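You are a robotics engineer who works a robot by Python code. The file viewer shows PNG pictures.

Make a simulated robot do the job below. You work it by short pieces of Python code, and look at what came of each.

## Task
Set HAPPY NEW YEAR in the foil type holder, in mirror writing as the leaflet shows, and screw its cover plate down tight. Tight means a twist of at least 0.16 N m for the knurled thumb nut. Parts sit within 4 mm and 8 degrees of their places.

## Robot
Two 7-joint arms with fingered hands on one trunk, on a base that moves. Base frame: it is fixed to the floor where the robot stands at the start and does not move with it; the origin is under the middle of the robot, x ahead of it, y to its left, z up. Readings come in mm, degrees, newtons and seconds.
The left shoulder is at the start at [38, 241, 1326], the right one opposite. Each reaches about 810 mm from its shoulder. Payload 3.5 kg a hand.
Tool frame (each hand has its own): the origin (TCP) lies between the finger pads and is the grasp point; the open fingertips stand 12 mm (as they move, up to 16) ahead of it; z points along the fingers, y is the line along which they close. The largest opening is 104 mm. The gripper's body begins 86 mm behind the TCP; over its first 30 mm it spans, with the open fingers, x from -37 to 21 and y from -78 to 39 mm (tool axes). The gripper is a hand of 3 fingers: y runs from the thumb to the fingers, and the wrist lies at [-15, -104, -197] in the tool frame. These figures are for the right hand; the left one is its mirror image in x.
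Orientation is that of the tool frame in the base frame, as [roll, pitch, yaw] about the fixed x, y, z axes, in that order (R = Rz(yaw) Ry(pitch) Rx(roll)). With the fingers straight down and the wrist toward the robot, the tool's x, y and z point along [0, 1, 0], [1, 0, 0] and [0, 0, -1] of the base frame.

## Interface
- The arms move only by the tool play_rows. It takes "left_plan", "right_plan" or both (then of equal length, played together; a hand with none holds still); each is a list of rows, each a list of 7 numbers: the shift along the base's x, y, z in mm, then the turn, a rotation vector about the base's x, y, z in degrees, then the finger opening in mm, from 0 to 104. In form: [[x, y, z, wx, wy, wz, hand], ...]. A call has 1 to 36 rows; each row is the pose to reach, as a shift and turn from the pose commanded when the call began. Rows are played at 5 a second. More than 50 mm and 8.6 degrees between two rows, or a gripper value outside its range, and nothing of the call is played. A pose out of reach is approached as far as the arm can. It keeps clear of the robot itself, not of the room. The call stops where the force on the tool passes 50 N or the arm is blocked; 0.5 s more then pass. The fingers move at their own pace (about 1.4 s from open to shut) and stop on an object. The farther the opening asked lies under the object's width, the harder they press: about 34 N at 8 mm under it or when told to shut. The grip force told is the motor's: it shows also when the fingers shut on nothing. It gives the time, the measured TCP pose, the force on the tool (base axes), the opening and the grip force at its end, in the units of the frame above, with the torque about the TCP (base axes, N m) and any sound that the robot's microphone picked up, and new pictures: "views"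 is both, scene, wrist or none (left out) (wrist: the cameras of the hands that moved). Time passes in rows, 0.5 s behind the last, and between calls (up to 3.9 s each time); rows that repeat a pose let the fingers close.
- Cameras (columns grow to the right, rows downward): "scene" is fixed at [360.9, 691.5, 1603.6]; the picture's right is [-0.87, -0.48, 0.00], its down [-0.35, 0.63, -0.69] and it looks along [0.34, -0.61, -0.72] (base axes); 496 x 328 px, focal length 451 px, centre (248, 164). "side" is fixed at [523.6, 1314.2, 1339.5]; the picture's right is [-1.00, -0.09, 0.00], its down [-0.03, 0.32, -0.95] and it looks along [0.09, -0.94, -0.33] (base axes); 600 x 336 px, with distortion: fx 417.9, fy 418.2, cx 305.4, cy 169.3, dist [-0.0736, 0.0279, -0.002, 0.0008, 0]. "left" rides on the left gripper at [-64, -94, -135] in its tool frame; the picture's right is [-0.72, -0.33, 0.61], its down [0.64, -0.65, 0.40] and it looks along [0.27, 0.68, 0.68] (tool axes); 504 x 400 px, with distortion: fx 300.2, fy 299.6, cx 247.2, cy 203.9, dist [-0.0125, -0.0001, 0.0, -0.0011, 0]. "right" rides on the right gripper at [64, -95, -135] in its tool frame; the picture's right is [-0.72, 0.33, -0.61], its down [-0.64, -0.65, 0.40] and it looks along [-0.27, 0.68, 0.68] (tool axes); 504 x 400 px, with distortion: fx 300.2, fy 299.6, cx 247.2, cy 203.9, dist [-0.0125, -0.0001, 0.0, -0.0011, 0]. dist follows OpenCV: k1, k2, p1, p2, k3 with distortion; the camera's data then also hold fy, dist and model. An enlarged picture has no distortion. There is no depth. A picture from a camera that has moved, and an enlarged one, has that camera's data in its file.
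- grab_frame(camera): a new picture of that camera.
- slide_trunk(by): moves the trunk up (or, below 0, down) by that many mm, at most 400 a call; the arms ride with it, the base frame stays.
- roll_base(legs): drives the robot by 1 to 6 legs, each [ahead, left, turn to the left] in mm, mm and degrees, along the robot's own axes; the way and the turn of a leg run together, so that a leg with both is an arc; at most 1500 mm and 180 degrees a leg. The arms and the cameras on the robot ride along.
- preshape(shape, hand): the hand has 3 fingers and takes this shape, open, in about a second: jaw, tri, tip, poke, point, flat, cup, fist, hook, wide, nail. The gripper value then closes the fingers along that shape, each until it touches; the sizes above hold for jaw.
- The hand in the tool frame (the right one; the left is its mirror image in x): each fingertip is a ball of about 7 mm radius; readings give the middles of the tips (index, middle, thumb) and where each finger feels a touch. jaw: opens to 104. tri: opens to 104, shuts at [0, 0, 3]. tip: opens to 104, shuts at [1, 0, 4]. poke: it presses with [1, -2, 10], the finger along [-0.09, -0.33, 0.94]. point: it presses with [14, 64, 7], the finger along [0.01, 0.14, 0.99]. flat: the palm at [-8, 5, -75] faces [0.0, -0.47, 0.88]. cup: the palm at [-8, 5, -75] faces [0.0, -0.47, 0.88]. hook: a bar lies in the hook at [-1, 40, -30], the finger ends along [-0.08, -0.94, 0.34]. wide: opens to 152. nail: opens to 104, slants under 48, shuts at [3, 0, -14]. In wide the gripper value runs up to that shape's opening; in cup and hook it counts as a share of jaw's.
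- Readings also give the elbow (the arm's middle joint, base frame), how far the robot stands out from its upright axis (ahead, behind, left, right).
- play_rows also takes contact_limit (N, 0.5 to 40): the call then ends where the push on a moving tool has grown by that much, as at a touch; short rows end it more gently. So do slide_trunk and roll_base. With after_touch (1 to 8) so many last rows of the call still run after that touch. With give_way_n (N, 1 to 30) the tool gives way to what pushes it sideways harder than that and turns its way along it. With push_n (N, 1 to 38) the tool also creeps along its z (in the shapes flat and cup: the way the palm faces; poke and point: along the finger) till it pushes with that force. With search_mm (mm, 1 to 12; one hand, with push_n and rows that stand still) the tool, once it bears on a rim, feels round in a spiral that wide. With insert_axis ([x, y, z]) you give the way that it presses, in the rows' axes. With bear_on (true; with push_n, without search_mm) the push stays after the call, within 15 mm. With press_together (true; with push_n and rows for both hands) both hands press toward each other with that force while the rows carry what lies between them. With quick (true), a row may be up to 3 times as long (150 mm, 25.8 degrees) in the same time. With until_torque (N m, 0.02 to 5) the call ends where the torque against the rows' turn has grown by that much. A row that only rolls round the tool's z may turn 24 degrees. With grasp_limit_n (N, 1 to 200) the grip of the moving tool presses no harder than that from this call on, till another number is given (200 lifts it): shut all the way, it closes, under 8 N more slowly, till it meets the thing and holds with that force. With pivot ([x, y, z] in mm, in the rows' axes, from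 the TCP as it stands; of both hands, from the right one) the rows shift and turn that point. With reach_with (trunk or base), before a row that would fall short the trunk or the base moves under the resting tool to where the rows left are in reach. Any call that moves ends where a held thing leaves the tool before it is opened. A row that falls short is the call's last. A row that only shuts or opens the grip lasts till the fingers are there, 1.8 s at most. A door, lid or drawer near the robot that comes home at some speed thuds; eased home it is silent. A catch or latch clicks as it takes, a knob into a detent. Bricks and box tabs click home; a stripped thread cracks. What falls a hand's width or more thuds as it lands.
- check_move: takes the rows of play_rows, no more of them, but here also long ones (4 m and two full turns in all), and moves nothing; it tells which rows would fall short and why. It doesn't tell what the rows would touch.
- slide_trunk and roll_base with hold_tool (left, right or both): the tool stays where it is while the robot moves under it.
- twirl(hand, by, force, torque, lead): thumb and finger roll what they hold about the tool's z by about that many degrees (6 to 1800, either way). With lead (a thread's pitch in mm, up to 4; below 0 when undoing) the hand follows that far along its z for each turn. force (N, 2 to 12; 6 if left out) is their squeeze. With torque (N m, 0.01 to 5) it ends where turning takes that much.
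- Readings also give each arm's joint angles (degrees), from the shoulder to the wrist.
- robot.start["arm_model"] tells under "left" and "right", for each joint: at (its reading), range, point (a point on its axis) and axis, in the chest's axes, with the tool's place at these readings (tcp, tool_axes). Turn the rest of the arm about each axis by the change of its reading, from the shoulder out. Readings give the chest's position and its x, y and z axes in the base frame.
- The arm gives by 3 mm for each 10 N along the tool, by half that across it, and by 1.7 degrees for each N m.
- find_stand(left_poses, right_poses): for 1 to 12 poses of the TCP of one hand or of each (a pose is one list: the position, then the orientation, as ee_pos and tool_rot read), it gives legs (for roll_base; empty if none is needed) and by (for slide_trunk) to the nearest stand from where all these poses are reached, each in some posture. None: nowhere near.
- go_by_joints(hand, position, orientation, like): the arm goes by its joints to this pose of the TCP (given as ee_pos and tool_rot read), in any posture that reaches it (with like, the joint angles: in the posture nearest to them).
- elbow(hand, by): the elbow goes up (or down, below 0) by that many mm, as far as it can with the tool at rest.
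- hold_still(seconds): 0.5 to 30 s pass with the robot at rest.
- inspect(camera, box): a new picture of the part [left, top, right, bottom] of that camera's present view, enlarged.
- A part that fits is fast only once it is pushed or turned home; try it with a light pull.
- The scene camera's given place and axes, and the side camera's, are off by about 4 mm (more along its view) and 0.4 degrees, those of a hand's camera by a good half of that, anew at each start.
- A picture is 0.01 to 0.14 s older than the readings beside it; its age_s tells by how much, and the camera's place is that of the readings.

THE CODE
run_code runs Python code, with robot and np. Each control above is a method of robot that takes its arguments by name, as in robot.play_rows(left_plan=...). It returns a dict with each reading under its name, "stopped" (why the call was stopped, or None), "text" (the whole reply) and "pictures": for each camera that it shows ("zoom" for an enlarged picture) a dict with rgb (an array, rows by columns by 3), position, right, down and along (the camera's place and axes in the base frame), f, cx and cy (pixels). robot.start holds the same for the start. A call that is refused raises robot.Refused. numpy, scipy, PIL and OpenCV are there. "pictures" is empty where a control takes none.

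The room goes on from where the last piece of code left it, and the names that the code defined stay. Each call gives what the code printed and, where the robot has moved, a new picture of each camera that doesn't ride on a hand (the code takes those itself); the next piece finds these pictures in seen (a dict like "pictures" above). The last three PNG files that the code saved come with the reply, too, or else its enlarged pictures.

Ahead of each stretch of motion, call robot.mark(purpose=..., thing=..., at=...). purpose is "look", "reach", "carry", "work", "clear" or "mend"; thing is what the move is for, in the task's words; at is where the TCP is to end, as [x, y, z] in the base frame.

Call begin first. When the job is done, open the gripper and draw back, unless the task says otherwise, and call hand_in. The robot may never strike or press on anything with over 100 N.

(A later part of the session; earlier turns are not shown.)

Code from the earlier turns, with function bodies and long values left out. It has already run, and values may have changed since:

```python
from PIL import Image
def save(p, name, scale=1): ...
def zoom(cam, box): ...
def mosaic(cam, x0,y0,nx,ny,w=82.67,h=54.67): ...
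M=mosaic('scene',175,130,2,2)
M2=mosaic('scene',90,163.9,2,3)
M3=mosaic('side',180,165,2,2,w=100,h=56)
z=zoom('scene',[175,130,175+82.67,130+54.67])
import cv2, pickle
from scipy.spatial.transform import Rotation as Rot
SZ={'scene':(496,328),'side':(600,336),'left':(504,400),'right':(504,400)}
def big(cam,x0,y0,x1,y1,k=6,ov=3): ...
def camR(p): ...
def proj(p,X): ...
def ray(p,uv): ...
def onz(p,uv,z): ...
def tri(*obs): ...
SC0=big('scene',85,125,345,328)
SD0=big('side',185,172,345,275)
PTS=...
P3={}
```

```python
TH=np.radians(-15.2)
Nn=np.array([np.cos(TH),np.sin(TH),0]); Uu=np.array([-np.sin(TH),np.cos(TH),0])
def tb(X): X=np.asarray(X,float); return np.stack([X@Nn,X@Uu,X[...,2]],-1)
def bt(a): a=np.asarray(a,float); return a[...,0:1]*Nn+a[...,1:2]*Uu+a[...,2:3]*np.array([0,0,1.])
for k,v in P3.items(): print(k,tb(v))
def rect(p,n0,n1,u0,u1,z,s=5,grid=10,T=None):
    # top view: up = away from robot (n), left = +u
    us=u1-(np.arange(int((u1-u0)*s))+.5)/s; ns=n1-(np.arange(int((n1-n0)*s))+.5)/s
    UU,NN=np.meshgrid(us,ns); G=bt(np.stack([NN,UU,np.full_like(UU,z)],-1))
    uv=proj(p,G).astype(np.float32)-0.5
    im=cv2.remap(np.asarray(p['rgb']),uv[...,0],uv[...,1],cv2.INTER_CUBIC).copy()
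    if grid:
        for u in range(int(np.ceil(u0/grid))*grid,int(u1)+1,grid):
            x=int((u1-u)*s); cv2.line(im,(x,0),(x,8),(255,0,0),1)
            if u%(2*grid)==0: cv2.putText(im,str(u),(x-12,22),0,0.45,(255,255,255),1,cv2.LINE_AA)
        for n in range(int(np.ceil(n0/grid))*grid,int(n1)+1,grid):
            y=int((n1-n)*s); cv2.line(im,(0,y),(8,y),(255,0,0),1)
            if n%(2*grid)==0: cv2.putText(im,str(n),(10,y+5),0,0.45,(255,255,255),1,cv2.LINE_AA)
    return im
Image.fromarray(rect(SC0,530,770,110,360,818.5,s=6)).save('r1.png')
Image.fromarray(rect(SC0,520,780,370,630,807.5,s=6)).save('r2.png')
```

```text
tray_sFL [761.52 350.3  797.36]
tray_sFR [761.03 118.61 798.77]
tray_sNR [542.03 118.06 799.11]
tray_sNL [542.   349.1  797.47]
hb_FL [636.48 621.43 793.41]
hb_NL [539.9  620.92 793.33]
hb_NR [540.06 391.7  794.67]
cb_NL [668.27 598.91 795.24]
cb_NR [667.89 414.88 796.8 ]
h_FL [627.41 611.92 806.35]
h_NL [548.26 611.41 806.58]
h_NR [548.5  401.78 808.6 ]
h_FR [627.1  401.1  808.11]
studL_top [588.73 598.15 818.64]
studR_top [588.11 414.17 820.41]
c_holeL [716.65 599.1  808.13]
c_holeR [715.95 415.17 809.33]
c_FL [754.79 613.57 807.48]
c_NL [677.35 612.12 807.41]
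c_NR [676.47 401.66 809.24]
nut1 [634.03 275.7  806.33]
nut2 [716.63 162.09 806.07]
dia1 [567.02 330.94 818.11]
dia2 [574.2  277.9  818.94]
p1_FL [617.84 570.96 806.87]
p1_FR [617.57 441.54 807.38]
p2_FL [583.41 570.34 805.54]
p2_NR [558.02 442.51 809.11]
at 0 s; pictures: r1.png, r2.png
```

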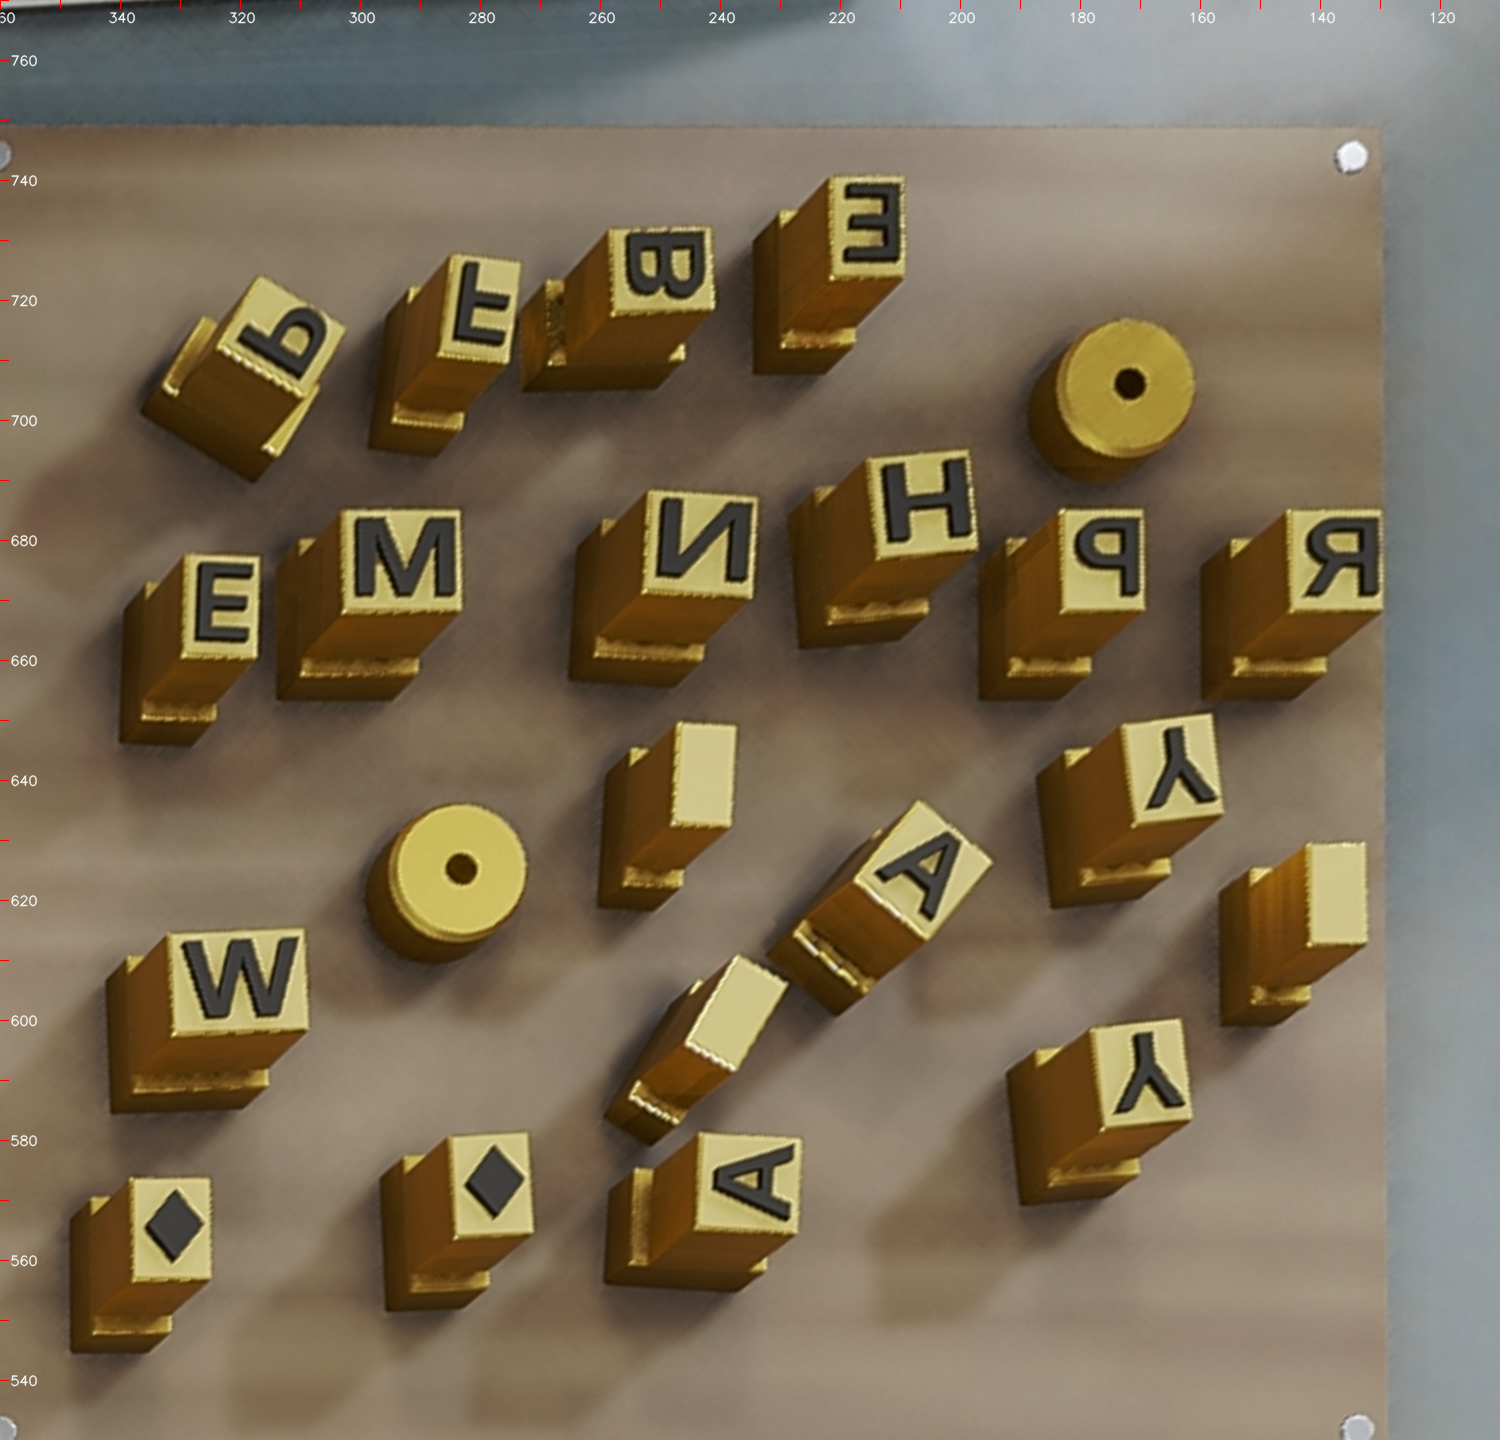

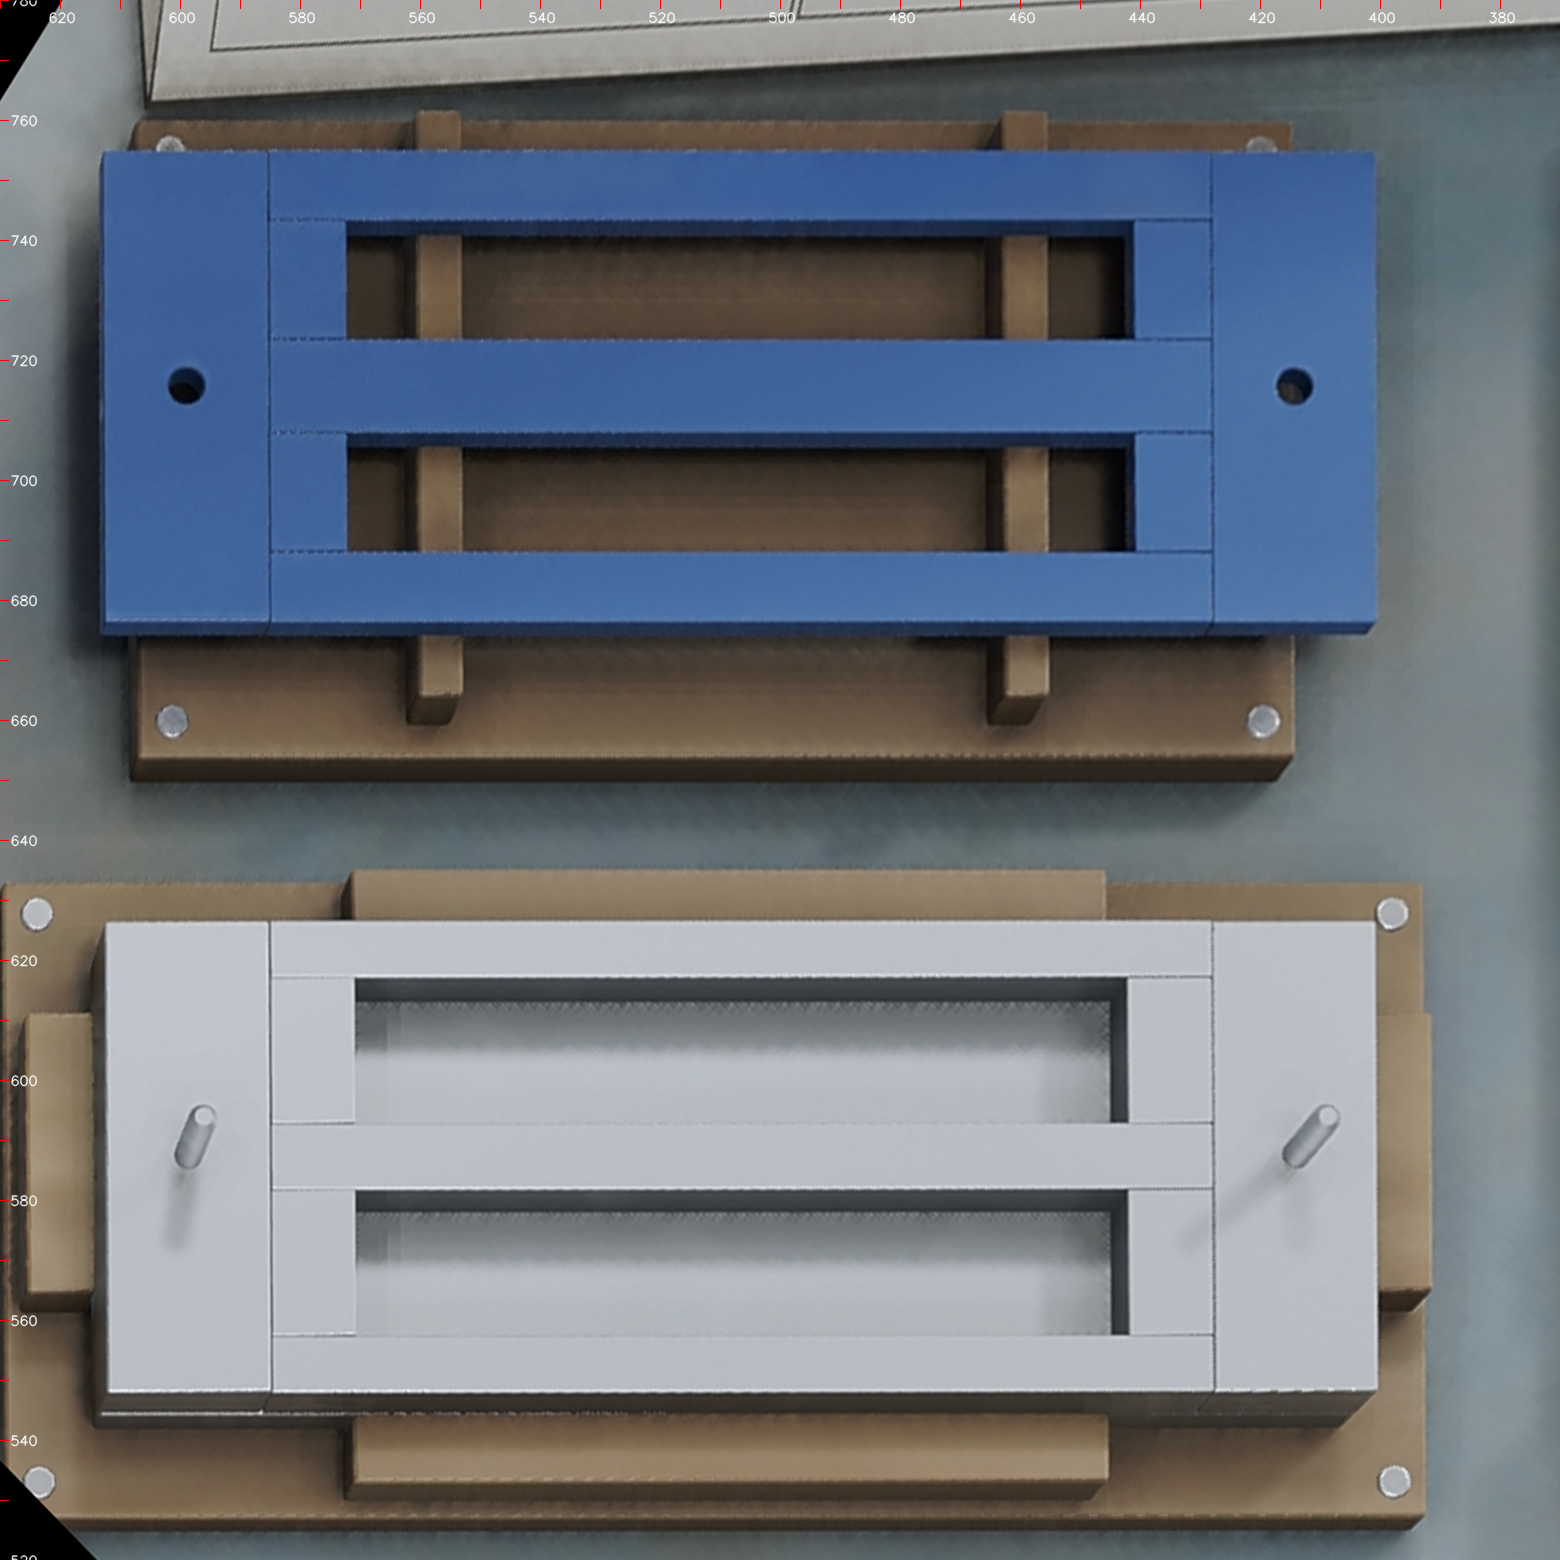

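```python
z1=big('side',240,0,600,336,k=2.5); save(z1,'s1.png',1.3)
z2=big('scene',330,0,496,328,k=3); save(z2,'s2.png',1.3)
z3=big('side',120,100,260,260,k=5); save(z3,'s3.png',1.3)
for c in ['left','right']:
    g=robot.grab_frame(camera=c)['pictures'][c]; print({k:v for k,v in g.items() if k!='rgb'})
    save(g,c+'.jpg',2)
```

```text
{'position': array([ 247.7,  222.9, 1144.6]), 'right': array([-0.33, -0.72, -0.61]), 'down': array([-0.65,  0.64, -0.4 ]), 'along': array([ 0.68,  0.27, -0.68]), 'f': 300.2, 'cx': 247.2, 'cy': 203.9, 'fy': 299.6, 'dist': array([-0.01, -0.  ,  0.  , -0.  ,  0.  ]), 'model': 'radial', 'age_s': 0.131}
{'position': array([ 369.4,  -25. , 1240.4]), 'right': array([ 0.33, -0.72,  0.61]), 'down': array([-0.65, -0.64, -0.4 ]), 'along': array([ 0.68, -0.27, -0.68]), 'f': 300.2, 'cx': 247.2, 'cy': 203.9, 'fy': 299.6, 'dist': array([-0.01, -0.  ,  0.  , -0.  ,  0.  ]), 'model': 'radial', 'age_s': 0.109}
at 0 s; pictures: s1.png, s2.png, s3.png
```

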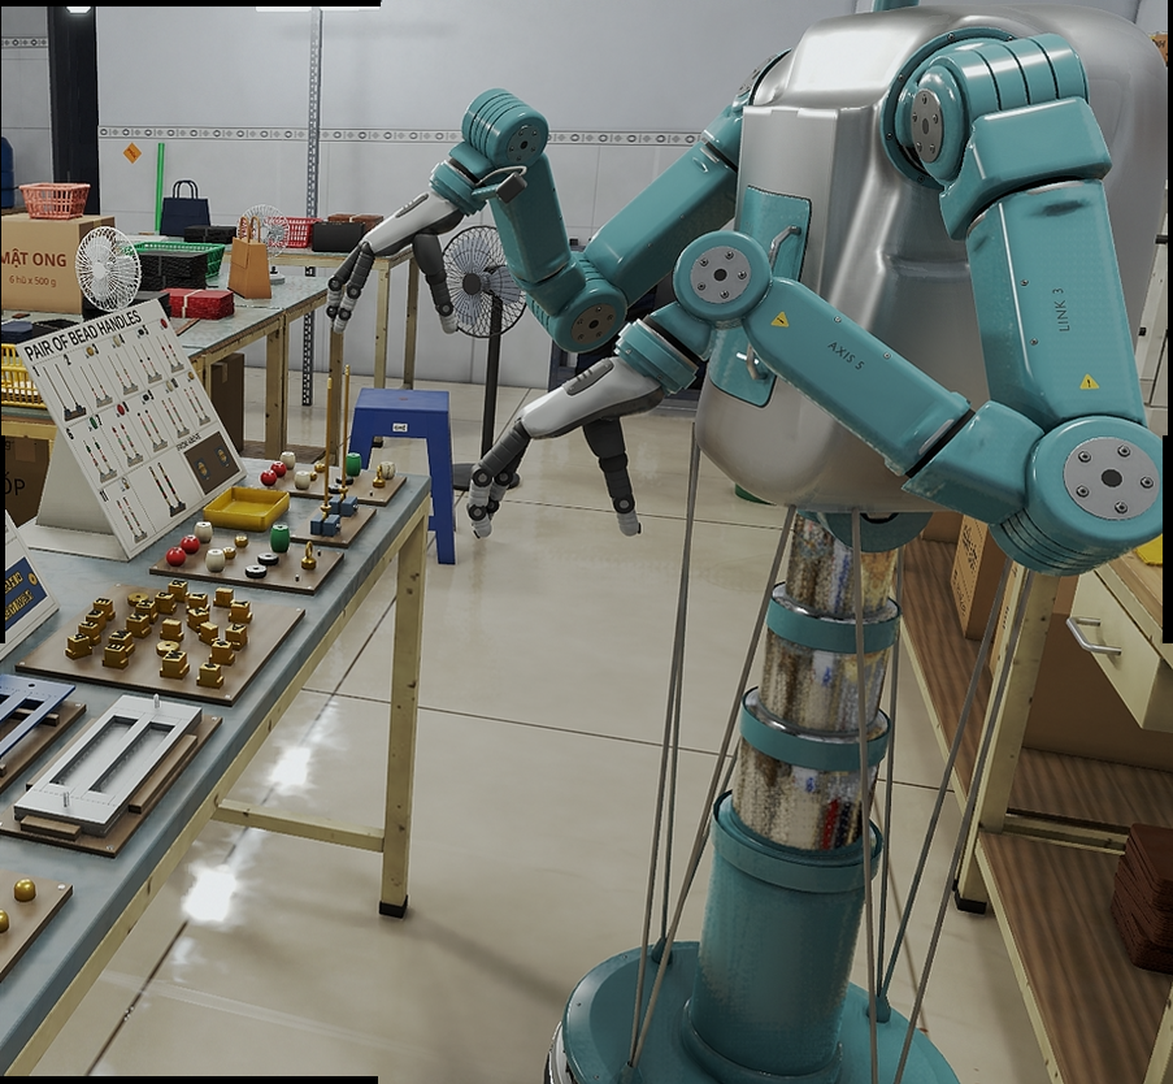

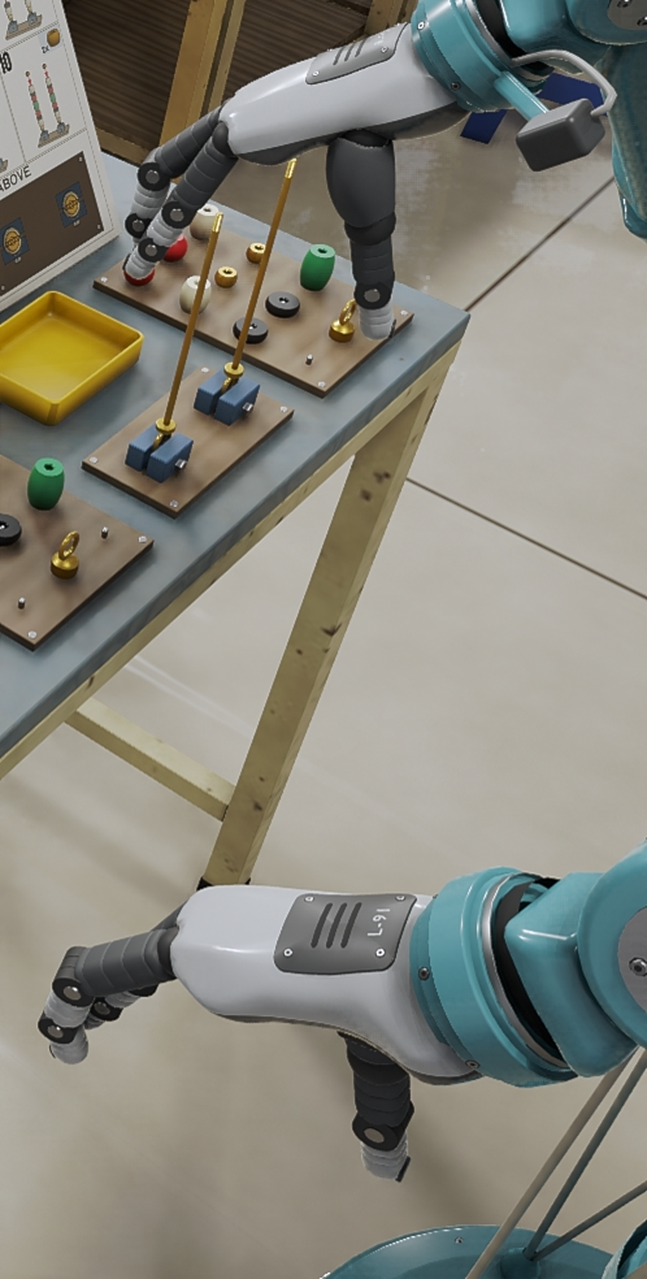

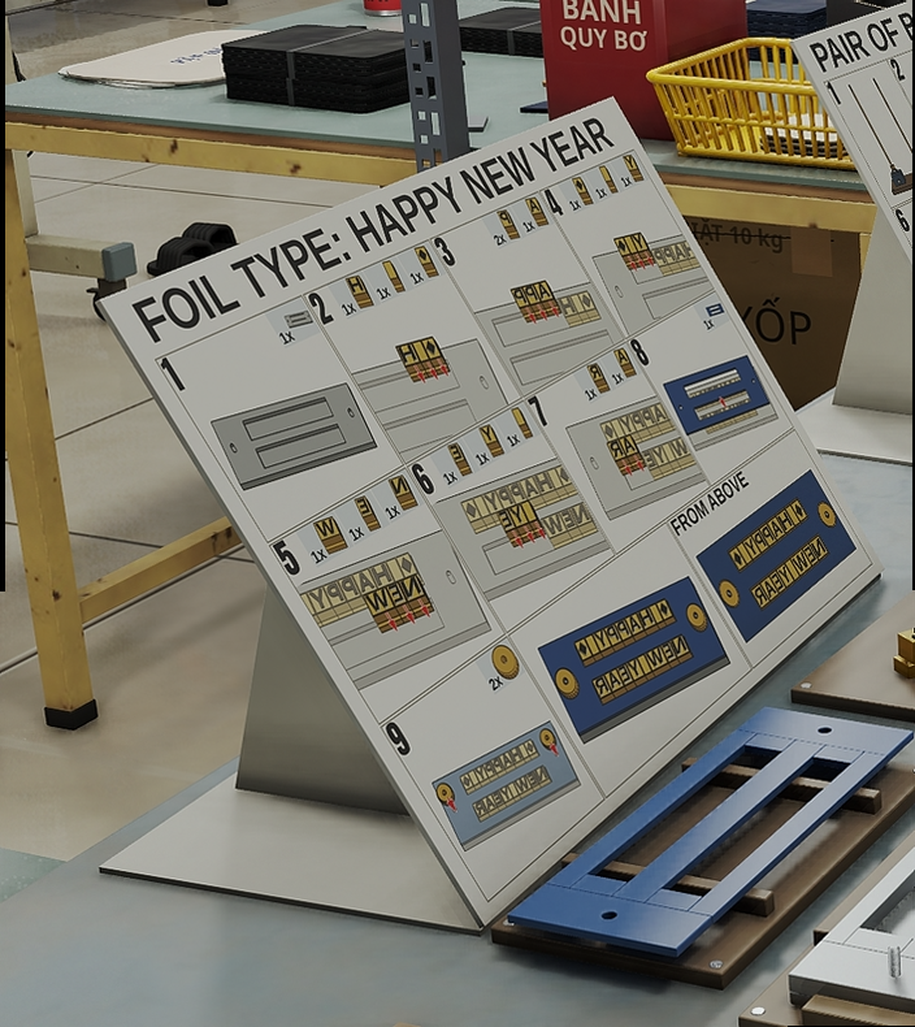

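View /workdir/runs/start0/left.jpg

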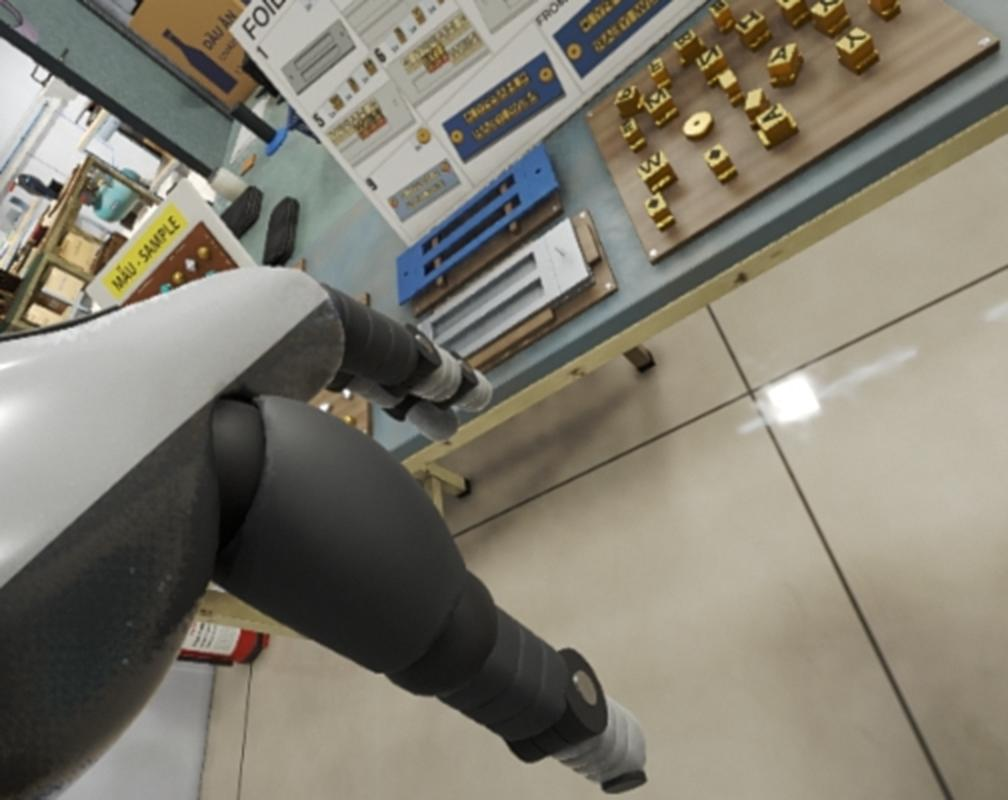

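View /workdir/runs/start0/right.jpg

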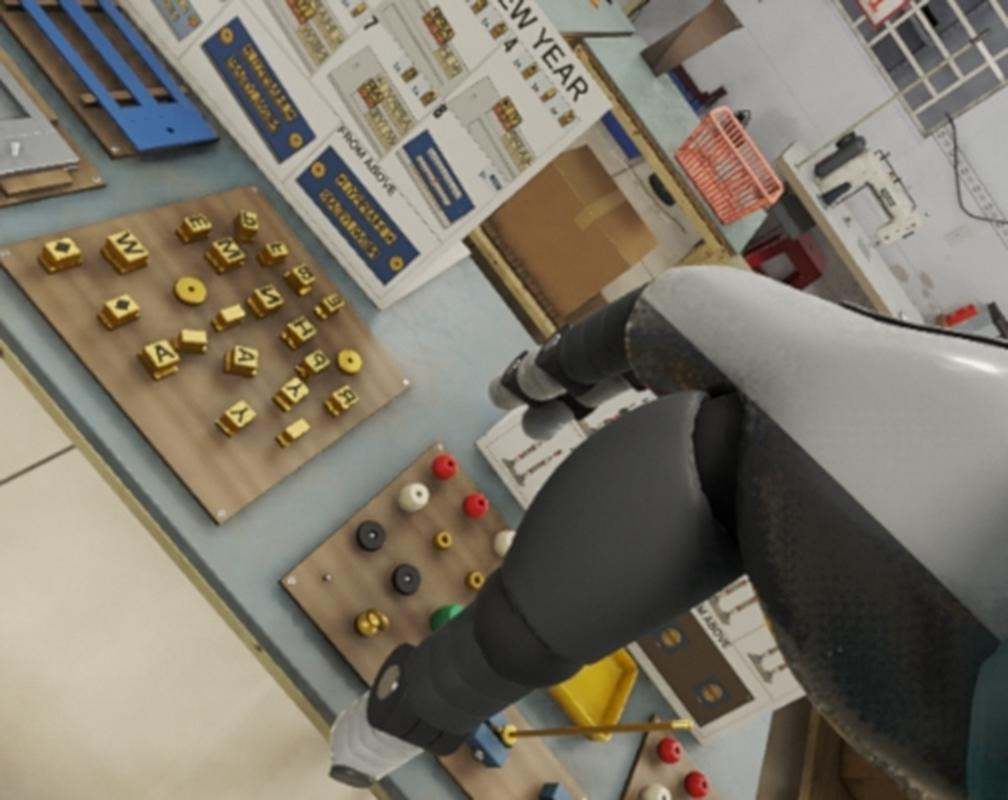

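```python
L0=big('left',190,0,504,200); R0=big('right',0,0,230,275)
save(L0,'L0.png'); save(R0,'R0.png')
AM=robot.start['arm_model']
def fk(hand,q,full=False):
    m=AM[hand]; Rr=np.eye(3); t=np.zeros(3); pts=[];axs=[]
    for i in range(7):
        a=np.array(m['axis'][i]); a=a/np.linalg.norm(a); p=np.array(m['point'][i])
        pts.append(Rr@p+t); axs.append(Rr@a)
        Ri=Rot.from_rotvec(a*np.radians(q[i]-m['at'][i])).as_matrix()
        t=t+Rr@(p-Ri@p); Rr=Rr@Ri
    P=Rr@np.array(m['tcp'])+t; A=Rr@np.array(m['tool_axes']).T
    return (P,A,np.array(pts),np.array(axs)) if full else (P,A)
def Rtool(h):  # fingers down, tool y heading h (deg) in the given frame
    return Rot.from_euler('xyz',[180,0,90+h],degrees=True).as_matrix()
leafc={'TL':((28,537),(99,300)),'TR':((1007,15),(613,97)),'BL':((513,1262),(484,927)),'BR':((1300,660),(883,570))}
LF=dict(SC0); LF.update(f=2701.9,cx=(248-10)*5.996,cy=(164-35)*5.996)
for k,(a,b) in leafc.items():
    X,e=tri((LF,a),(z3,np.array(b)/1.3)); print(k,tb(X),e)
print('edge',tb(onz(SC0,(1213,660),788)),tb(onz(SC0,(620,1190),788)))
print('leg',tb(onz(z1,np.array((393,915))/1.3,0)))
for uv in [(565,1020),(660,945)]:
    print('base',onz(z1,np.array(uv)/1.3,280))
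print('rod',tb(tri((z1,np.array((331,380))/1.3),(z2,np.array((217,215))/1.3))[0]))
print('legL',tb(onz(robot.grab_frame(camera='left')['pictures']['left'],(230,243),0)))
```

```text
TL [ 924.97  609.88 1048.66] [1.9687573254221429, 1.968757325422122]
TR [ 946.3   199.09 1049.54] [3.2816774245826963, 3.281677424582577]
BL [777.07 601.3  791.76] [1.0358230668317536, 1.0358230668319581]
BR [798.3  193.87 794.95] [2.280500105660812, 2.2805001056611327]
edge [502.15 294.28 788.  ] [504.63 574.81 788.  ]
leg [ 544.29 -495.21    0.  ]
base [222.35 -20.54 280.  ]
base [  74.06 -182.09  280.  ]
rod [ 585.93 -143.91 1003.01]
legL [ 986.8  1169.17    0.  ]
at 0 s; pictures: L0.png, R0.png
```

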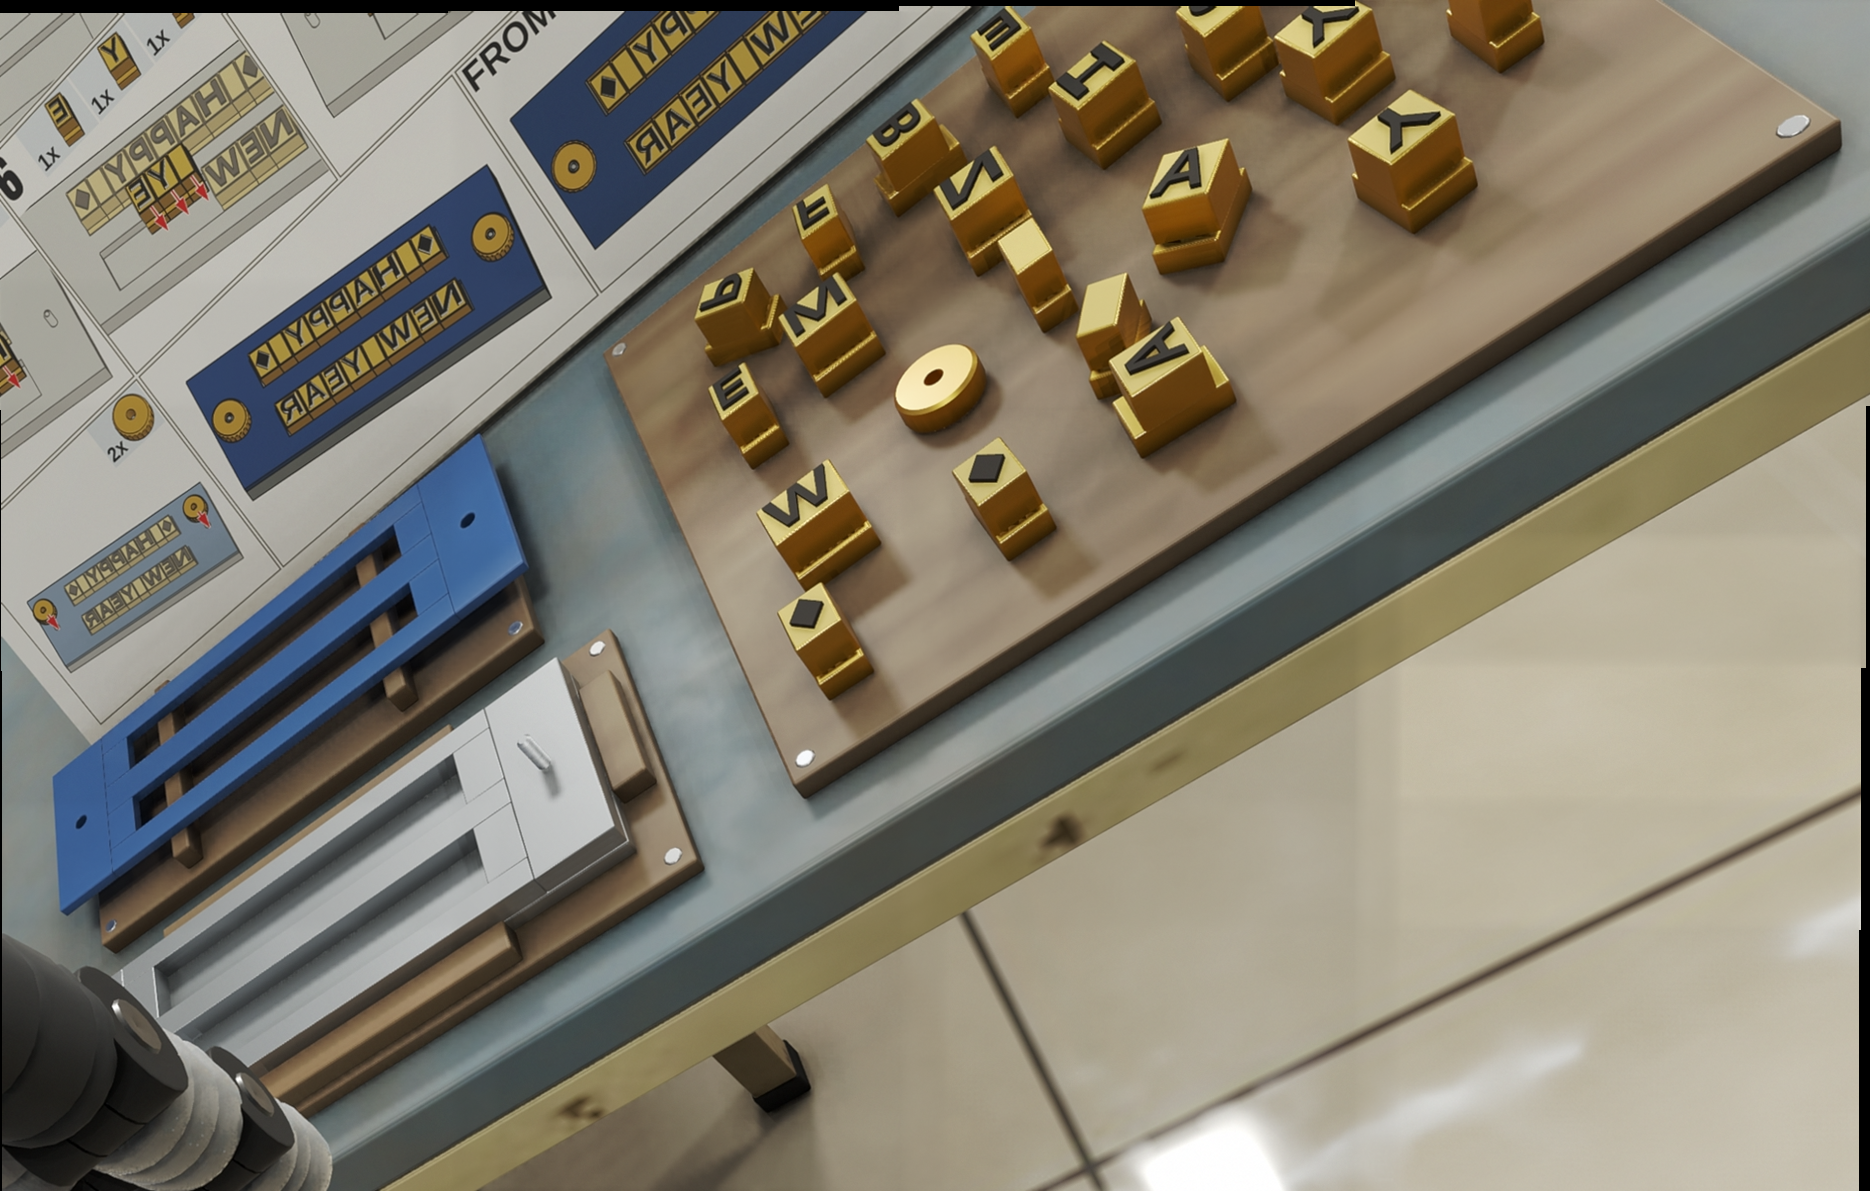

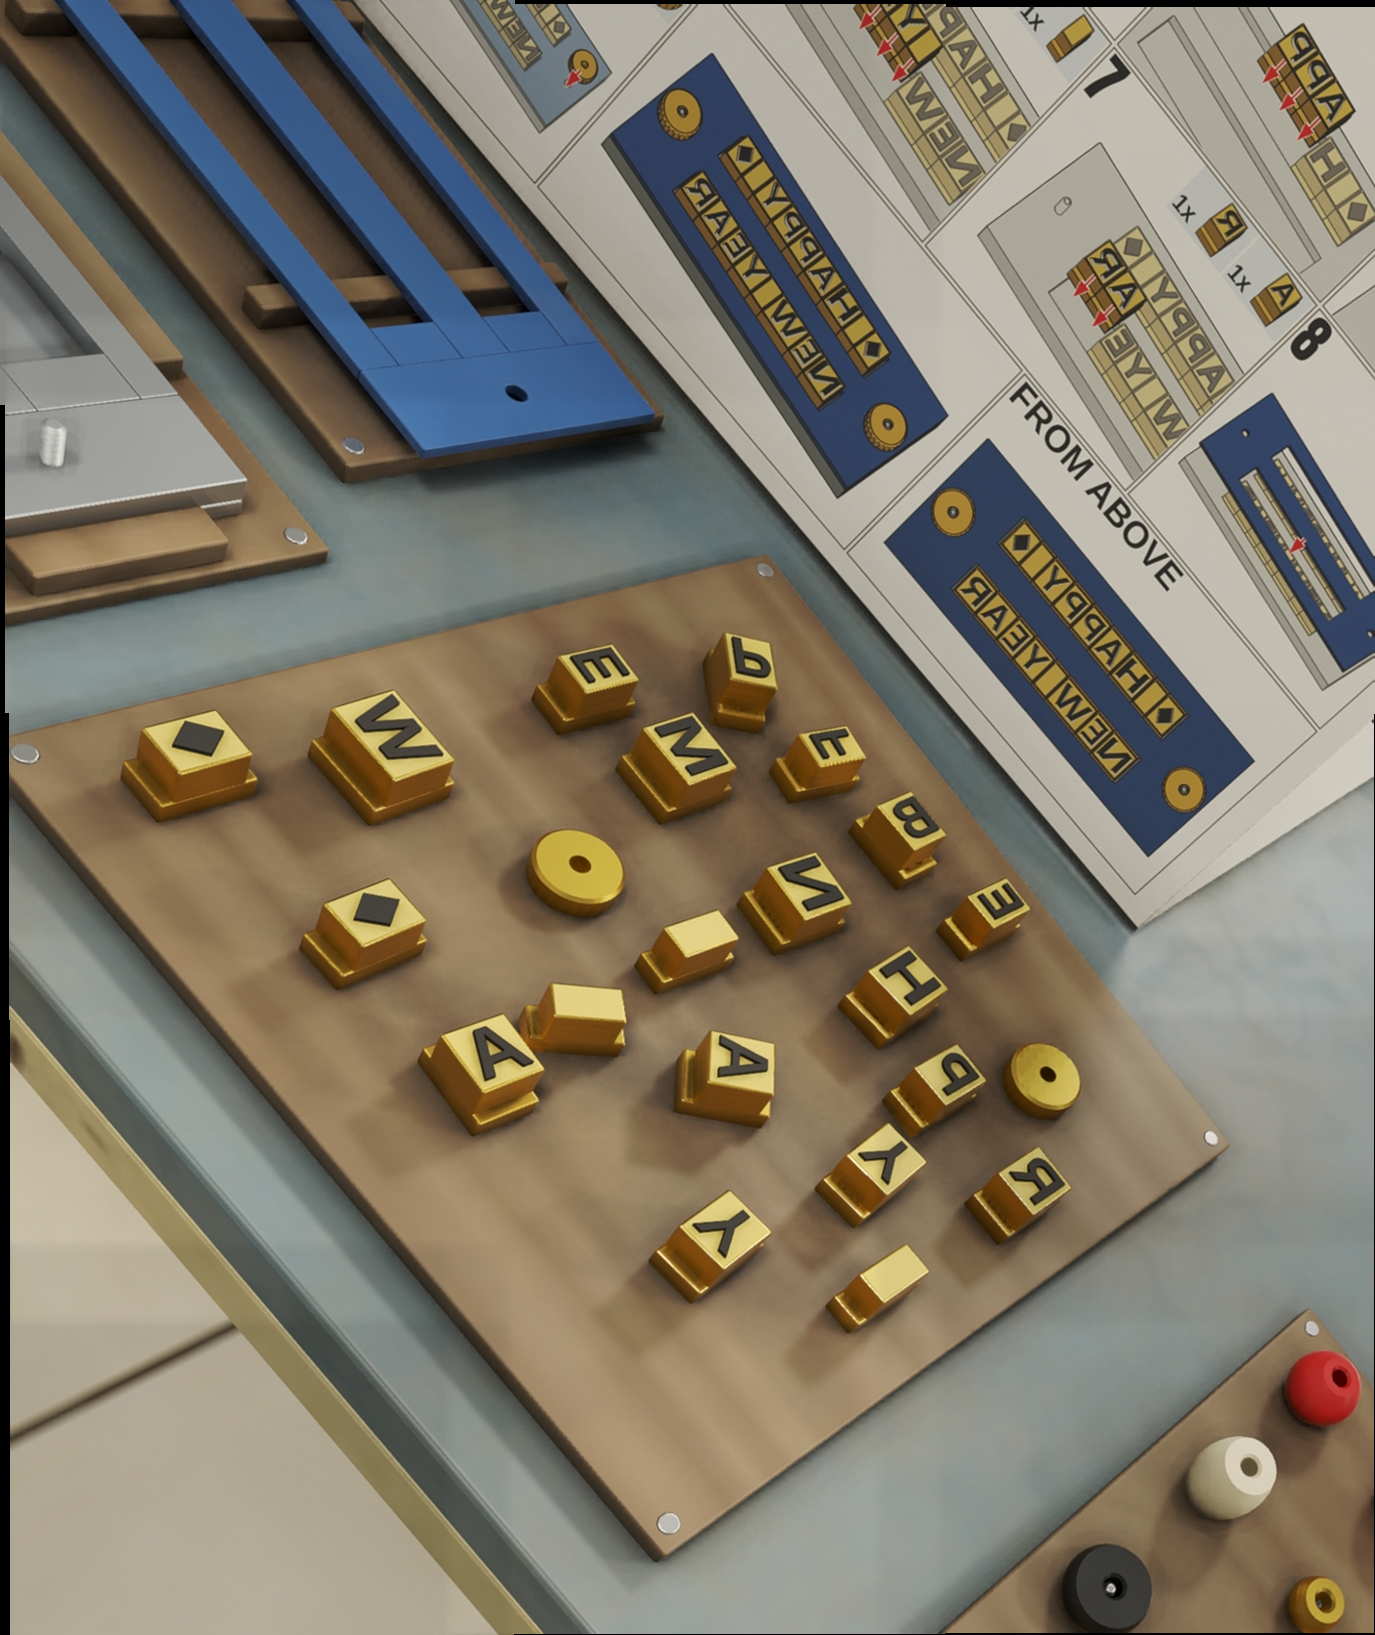

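```python
src=np.float32([[885,541],[988,438],[1254,762],[1148,857]])
dst=np.float32([[0,78.3],[0,0],[212,0],[212,78.3]])*7
Hh=cv2.getPerspectiveTransform(src,dst)
Image.fromarray(cv2.warpPerspective(R0['rgb'],Hh,(212*7,548),flags=cv2.INTER_CUBIC)).save('top.png')
PIECES={ # r1 pixel centre, heading, width
'P1':((282,337),-121,14),'F':((479,308),176,11.5),'B':((661,269),-89,14),'E1':((867,227),0,12.5),
'E2':((221,607),179,12.5),'M':((402,561),0,20),'N':((701,544),-3,18),'H':((922,504),6,17),'P2':((1101,560),0,14),'R':((1335,560),0,15.5),
'S1':((705,774),-1,10),'A1':((923,871),-40,16),'Y1':((1172,770),186,15.5),'S2':((1337,893),1,10),'W':((238,981),2,22.5),'S3':((736,1012),-30,10),
'Y2':((1140,1074),186,15.5),'D1':((171,1228),0,13.3),'D2':((491,1185),2,13.3),'A2':((748,1184),88,16)}
PC={k:np.array([770-v[0][1]/6,360-v[0][0]/6,818.5,v[1],v[2]]) for k,v in PIECES.items()}
def rotm(a,t):
    K=np.array([[0,-a[2],a[1]],[a[2],0,-a[0]],[-a[1],a[0],0]]); return np.eye(3)+np.sin(t)*K+(1-np.cos(t))*K@K
_AX={h:np.array(AM[h]['axis'])/np.linalg.norm(AM[h]['axis'],axis=1)[:,None] for h in AM}
_PT={h:np.array(AM[h]['point']) for h in AM}
def fk(hand,q,full=False):
    m=AM[hand]; Rr=np.eye(3); t=np.zeros(3); pts=[];axs=[]
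    for i in range(7):
        a=_AX[hand][i]; p=_PT[hand][i]
        pts.append(Rr@p+t); axs.append(Rr@a)
        Ri=rotm(a,np.radians(q[i]-m['at'][i]))
        t=t+Rr@(p-Ri@p); Rr=Rr@Ri
    P=Rr@np.array(m['tcp'])+t; A=Rr@np.array(m['tool_axes']).T
    return (P,A,np.array(pts),np.array(axs)) if full else (P,A)
def ik(hand,P,A,q0,it=60):
    rg=np.array(AM[hand]['range']); mid=rg.mean(1); hw=(rg[:,1]-rg[:,0])/2
    q=np.array(q0,float)
    for i in range(it):
        p,a,pts,axs=fk(hand,q,True)
        e=np.r_[(P-p)/200,cv2.Rodrigues(A@a.T)[0].ravel()]
        J=np.vstack([np.cross(axs,p-pts).T/200,axs.T])
        Jp=J.T@np.linalg.inv(J@J.T+1e-3*np.eye(6))
        g=-((q-mid)/hw)**5*0.15*(i<it-10)
        dq=Jp@e+(np.eye(7)-Jp@J)@g
        dq*=min(1,0.3/np.abs(dq).max())
        q=np.clip(q+np.degrees(dq),rg[:,0],rg[:,1])
    p,a=fk(hand,q)
    err=np.linalg.norm(P-p)+np.degrees(np.linalg.norm(cv2.Rodrigues(A@a.T)[0]))
    return q,err,(hw-np.abs(q-mid)).min()
CH=np.array(robot.start['chest axes']).T
def tochest(st,n,u,z,h):
    Rz=Rot.from_euler('z',st[2],degrees=True).as_matrix()
    c=np.array([st[0],st[1],0])+Rz@np.array([18.8,0,1325.9+st[3]])
    Rc=Rz@CH
    return Rc.T@(np.array([n,u,z])-c), Rc.T@Rtool(h)
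import time; t=time.time()
for st in [(250,100,0,0),(250,100,-30,0),(250,100,0,-100),(250,200,-30,-100)]:
    print(st)
    for nm,(n,u) in {'Y1':PC['Y1'][:2],'E2':PC['E2'][:2],'hold':(605,520)}.items():
        out=[]
        for sg in (-1,1):
            q=AM['left']['at']; o=[]
            for h in range(0,sg*211,sg*30):
                q,e,m=ik('left',*tochest(st,n,u,815,h),q,40); o.append('%d:%s'%(h,int(m) if e<2 else 'x'))
            out.append(' '.join(o))
        print(nm,out)
print(time.time()-t)
```

```text
(250, 100, 0, 0)
Y1 ['0:30 -30:44 -60:52 -90:49 -120:40 -150:27 -180:x -210:x', '0:30 30:21 60:11 90:4 120:x 150:x 180:x 210:x']
E2 ['0:43 -30:48 -60:59 -90:52 -120:35 -150:24 -180:9 -210:x', '0:43 30:32 60:23 90:14 120:7 150:5 180:1 210:x']
hold ['0:46 -30:56 -60:57 -90:37 -120:25 -150:15 -180:0 -210:x', '0:46 30:40 60:31 90:24 120:16 150:12 180:16 210:11']
(250, 100, -30, 0)
Y1 ['0:28 -30:27 -60:31 -90:39 -120:49 -150:48 -180:33 -210:27', '0:28 30:25 60:14 90:6 120:0 150:x 180:x 210:1']
E2 ['0:27 -30:24 -60:37 -90:51 -120:59 -150:51 -180:38 -210:32', '0:27 30:27 60:23 90:14 120:6 150:2 180:11 210:18']
code10:34: RuntimeWarning: divide by zero encountered in scalar divide
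  dq*=min(1,0.3/np.abs(dq).max())
hold ['0:12 -30:23 -60:30 -90:29 -120:27 -150:18 -180:6 -210:0', '0:12 30:19 60:15 90:17 120:15 150:19 180:25 210:19']
(250, 100, 0, -100)
Y1 ['0:29 -30:29 -60:35 -90:47 -120:40 -150:27 -180:18 -210:12', '0:29 30:17 60:5 90:x 120:x 150:x 180:x 210:x']
E2 ['0:25 -30:30 -60:41 -90:44 -120:30 -150:21 -180:15 -210:8', '0:25 30:25 60:16 90:6 120:x 150:x 180:x 210:x']
hold ['0:28 -30:39 -60:50 -90:33 -120:21 -150:16 -180:11 -210:x', '0:28 30:22 60:24 90:17 120:8 150:3 180:7 210:16']
(250, 200, -30, -100)
Y1 ['0:20 -30:16 -60:18 -90:26 -120:38 -150:38 -180:27 -210:21', '0:20 30:11 60:2 90:x 120:x 150:x 180:x 210:x']
E2 ['0:7 -30:9 -60:17 -90:27 -120:37 -150:33 -180:23 -210:19', '0:7 30:12 60:11 90:2 120:x 150:x 180:x 210:6']
hold ['0:8 -30:17 -60:26 -90:24 -120:22 -150:21 -180:24 -210:18', '0:8 30:4 60:4 90:10 120:1 150:2 180:16 210:25']
6.631314754486084
at 0 s; pictures: top.png
```

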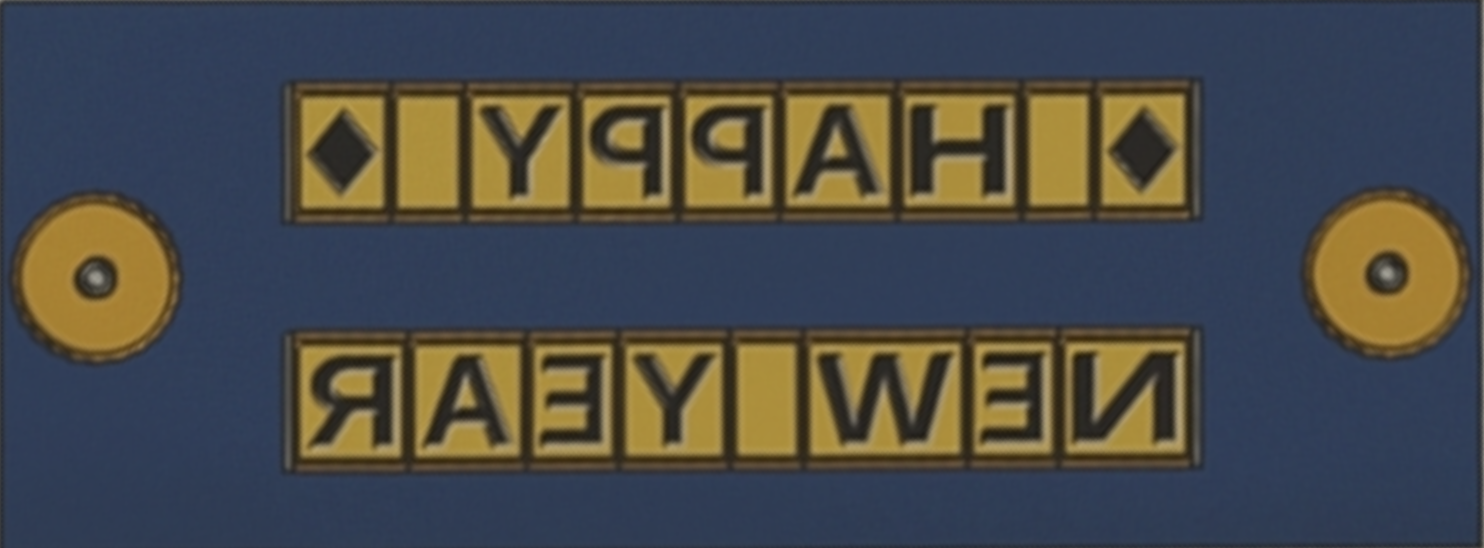

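```python
import itertools, warnings; warnings.filterwarnings('ignore')
tasks=[('Y1',-174),('Y2',-174),('E2',-181),('P1',-121),('A2',88),('R',0),('E1',0),('S2',0),('D1',0)]
tl=[(PC[k][0],PC[k][1],h) for k,h in tasks]+[(605,565,0),(570,448,0),(716,507,0),(588,599,0),(716,162,0)]
def evalst(st):
    ms=[]
    for n,u,h in tl:
        q=AM['left']['at']
        for hh in np.linspace(0,h,1+int(abs(h)/60+.99)):
            q,e,m=ik('left',*tochest(st,n,u,815,hh),q,25)
        ms.append(int(m) if e<2 else -int(e))
    return ms
res=[]
for st in itertools.product([235,265],[100,160,220],[-10,-20,-30],[0,-50]):
    ms=evalst(st); res.append((min(ms),st,ms))
res.sort(key=lambda x:-x[0])
for r_ in res[:14]: print(r_)
```

```text
(8, (235, 100, -20, 0), [29, 34, 22, 37, 8, 32, 39, 31, 22, 19, 19, 43, 14, 35])
(7, (235, 100, -10, 0), [25, 29, 17, 32, 7, 29, 35, 29, 25, 34, 30, 60, 29, 31])
(7, (265, 100, -10, 0), [27, 32, 21, 36, 7, 29, 36, 29, 22, 27, 25, 53, 23, 31])
(7, (265, 100, -20, 0), [32, 38, 25, 42, 7, 32, 38, 31, 20, 14, 14, 36, 7, 34])
(5, (235, 100, -20, -50), [24, 28, 17, 33, 5, 33, 36, 25, 11, 20, 16, 40, 18, 37])
(5, (235, 100, -30, -50), [28, 34, 21, 40, 5, 25, 28, 19, 9, 10, 6, 27, 9, 29])
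(5, (235, 160, -20, 0), [29, 34, 23, 41, 5, 27, 34, 26, 21, 22, 22, 45, 17, 30])
(5, (265, 100, -20, -50), [26, 31, 19, 37, 5, 29, 30, 22, 8, 16, 11, 34, 14, 32])
(4, (235, 100, -10, -50), [21, 25, 16, 29, 4, 30, 38, 30, 14, 31, 21, 50, 28, 33])
(4, (235, 160, -10, 0), [17, 29, 20, 36, 4, 23, 30, 23, 25, 35, 27, 53, 31, 25])
(4, (235, 160, -30, 0), [34, 41, 28, 48, 5, 30, 37, 28, 19, 11, 12, 32, 4, 33])
(4, (265, 100, -10, -50), [23, 27, 17, 32, 4, 30, 38, 29, 11, 26, 18, 44, 23, 33])
(4, (265, 160, -20, 0), [32, 37, 26, 46, 4, 27, 34, 26, 19, 17, 17, 39, 12, 29])
(3, (265, 160, -10, 0), [27, 32, 22, 40, 3, 23, 30, 23, 22, 29, 24, 48, 25, 25])
at 0 s; pictures: none, as the robot has not moved
```

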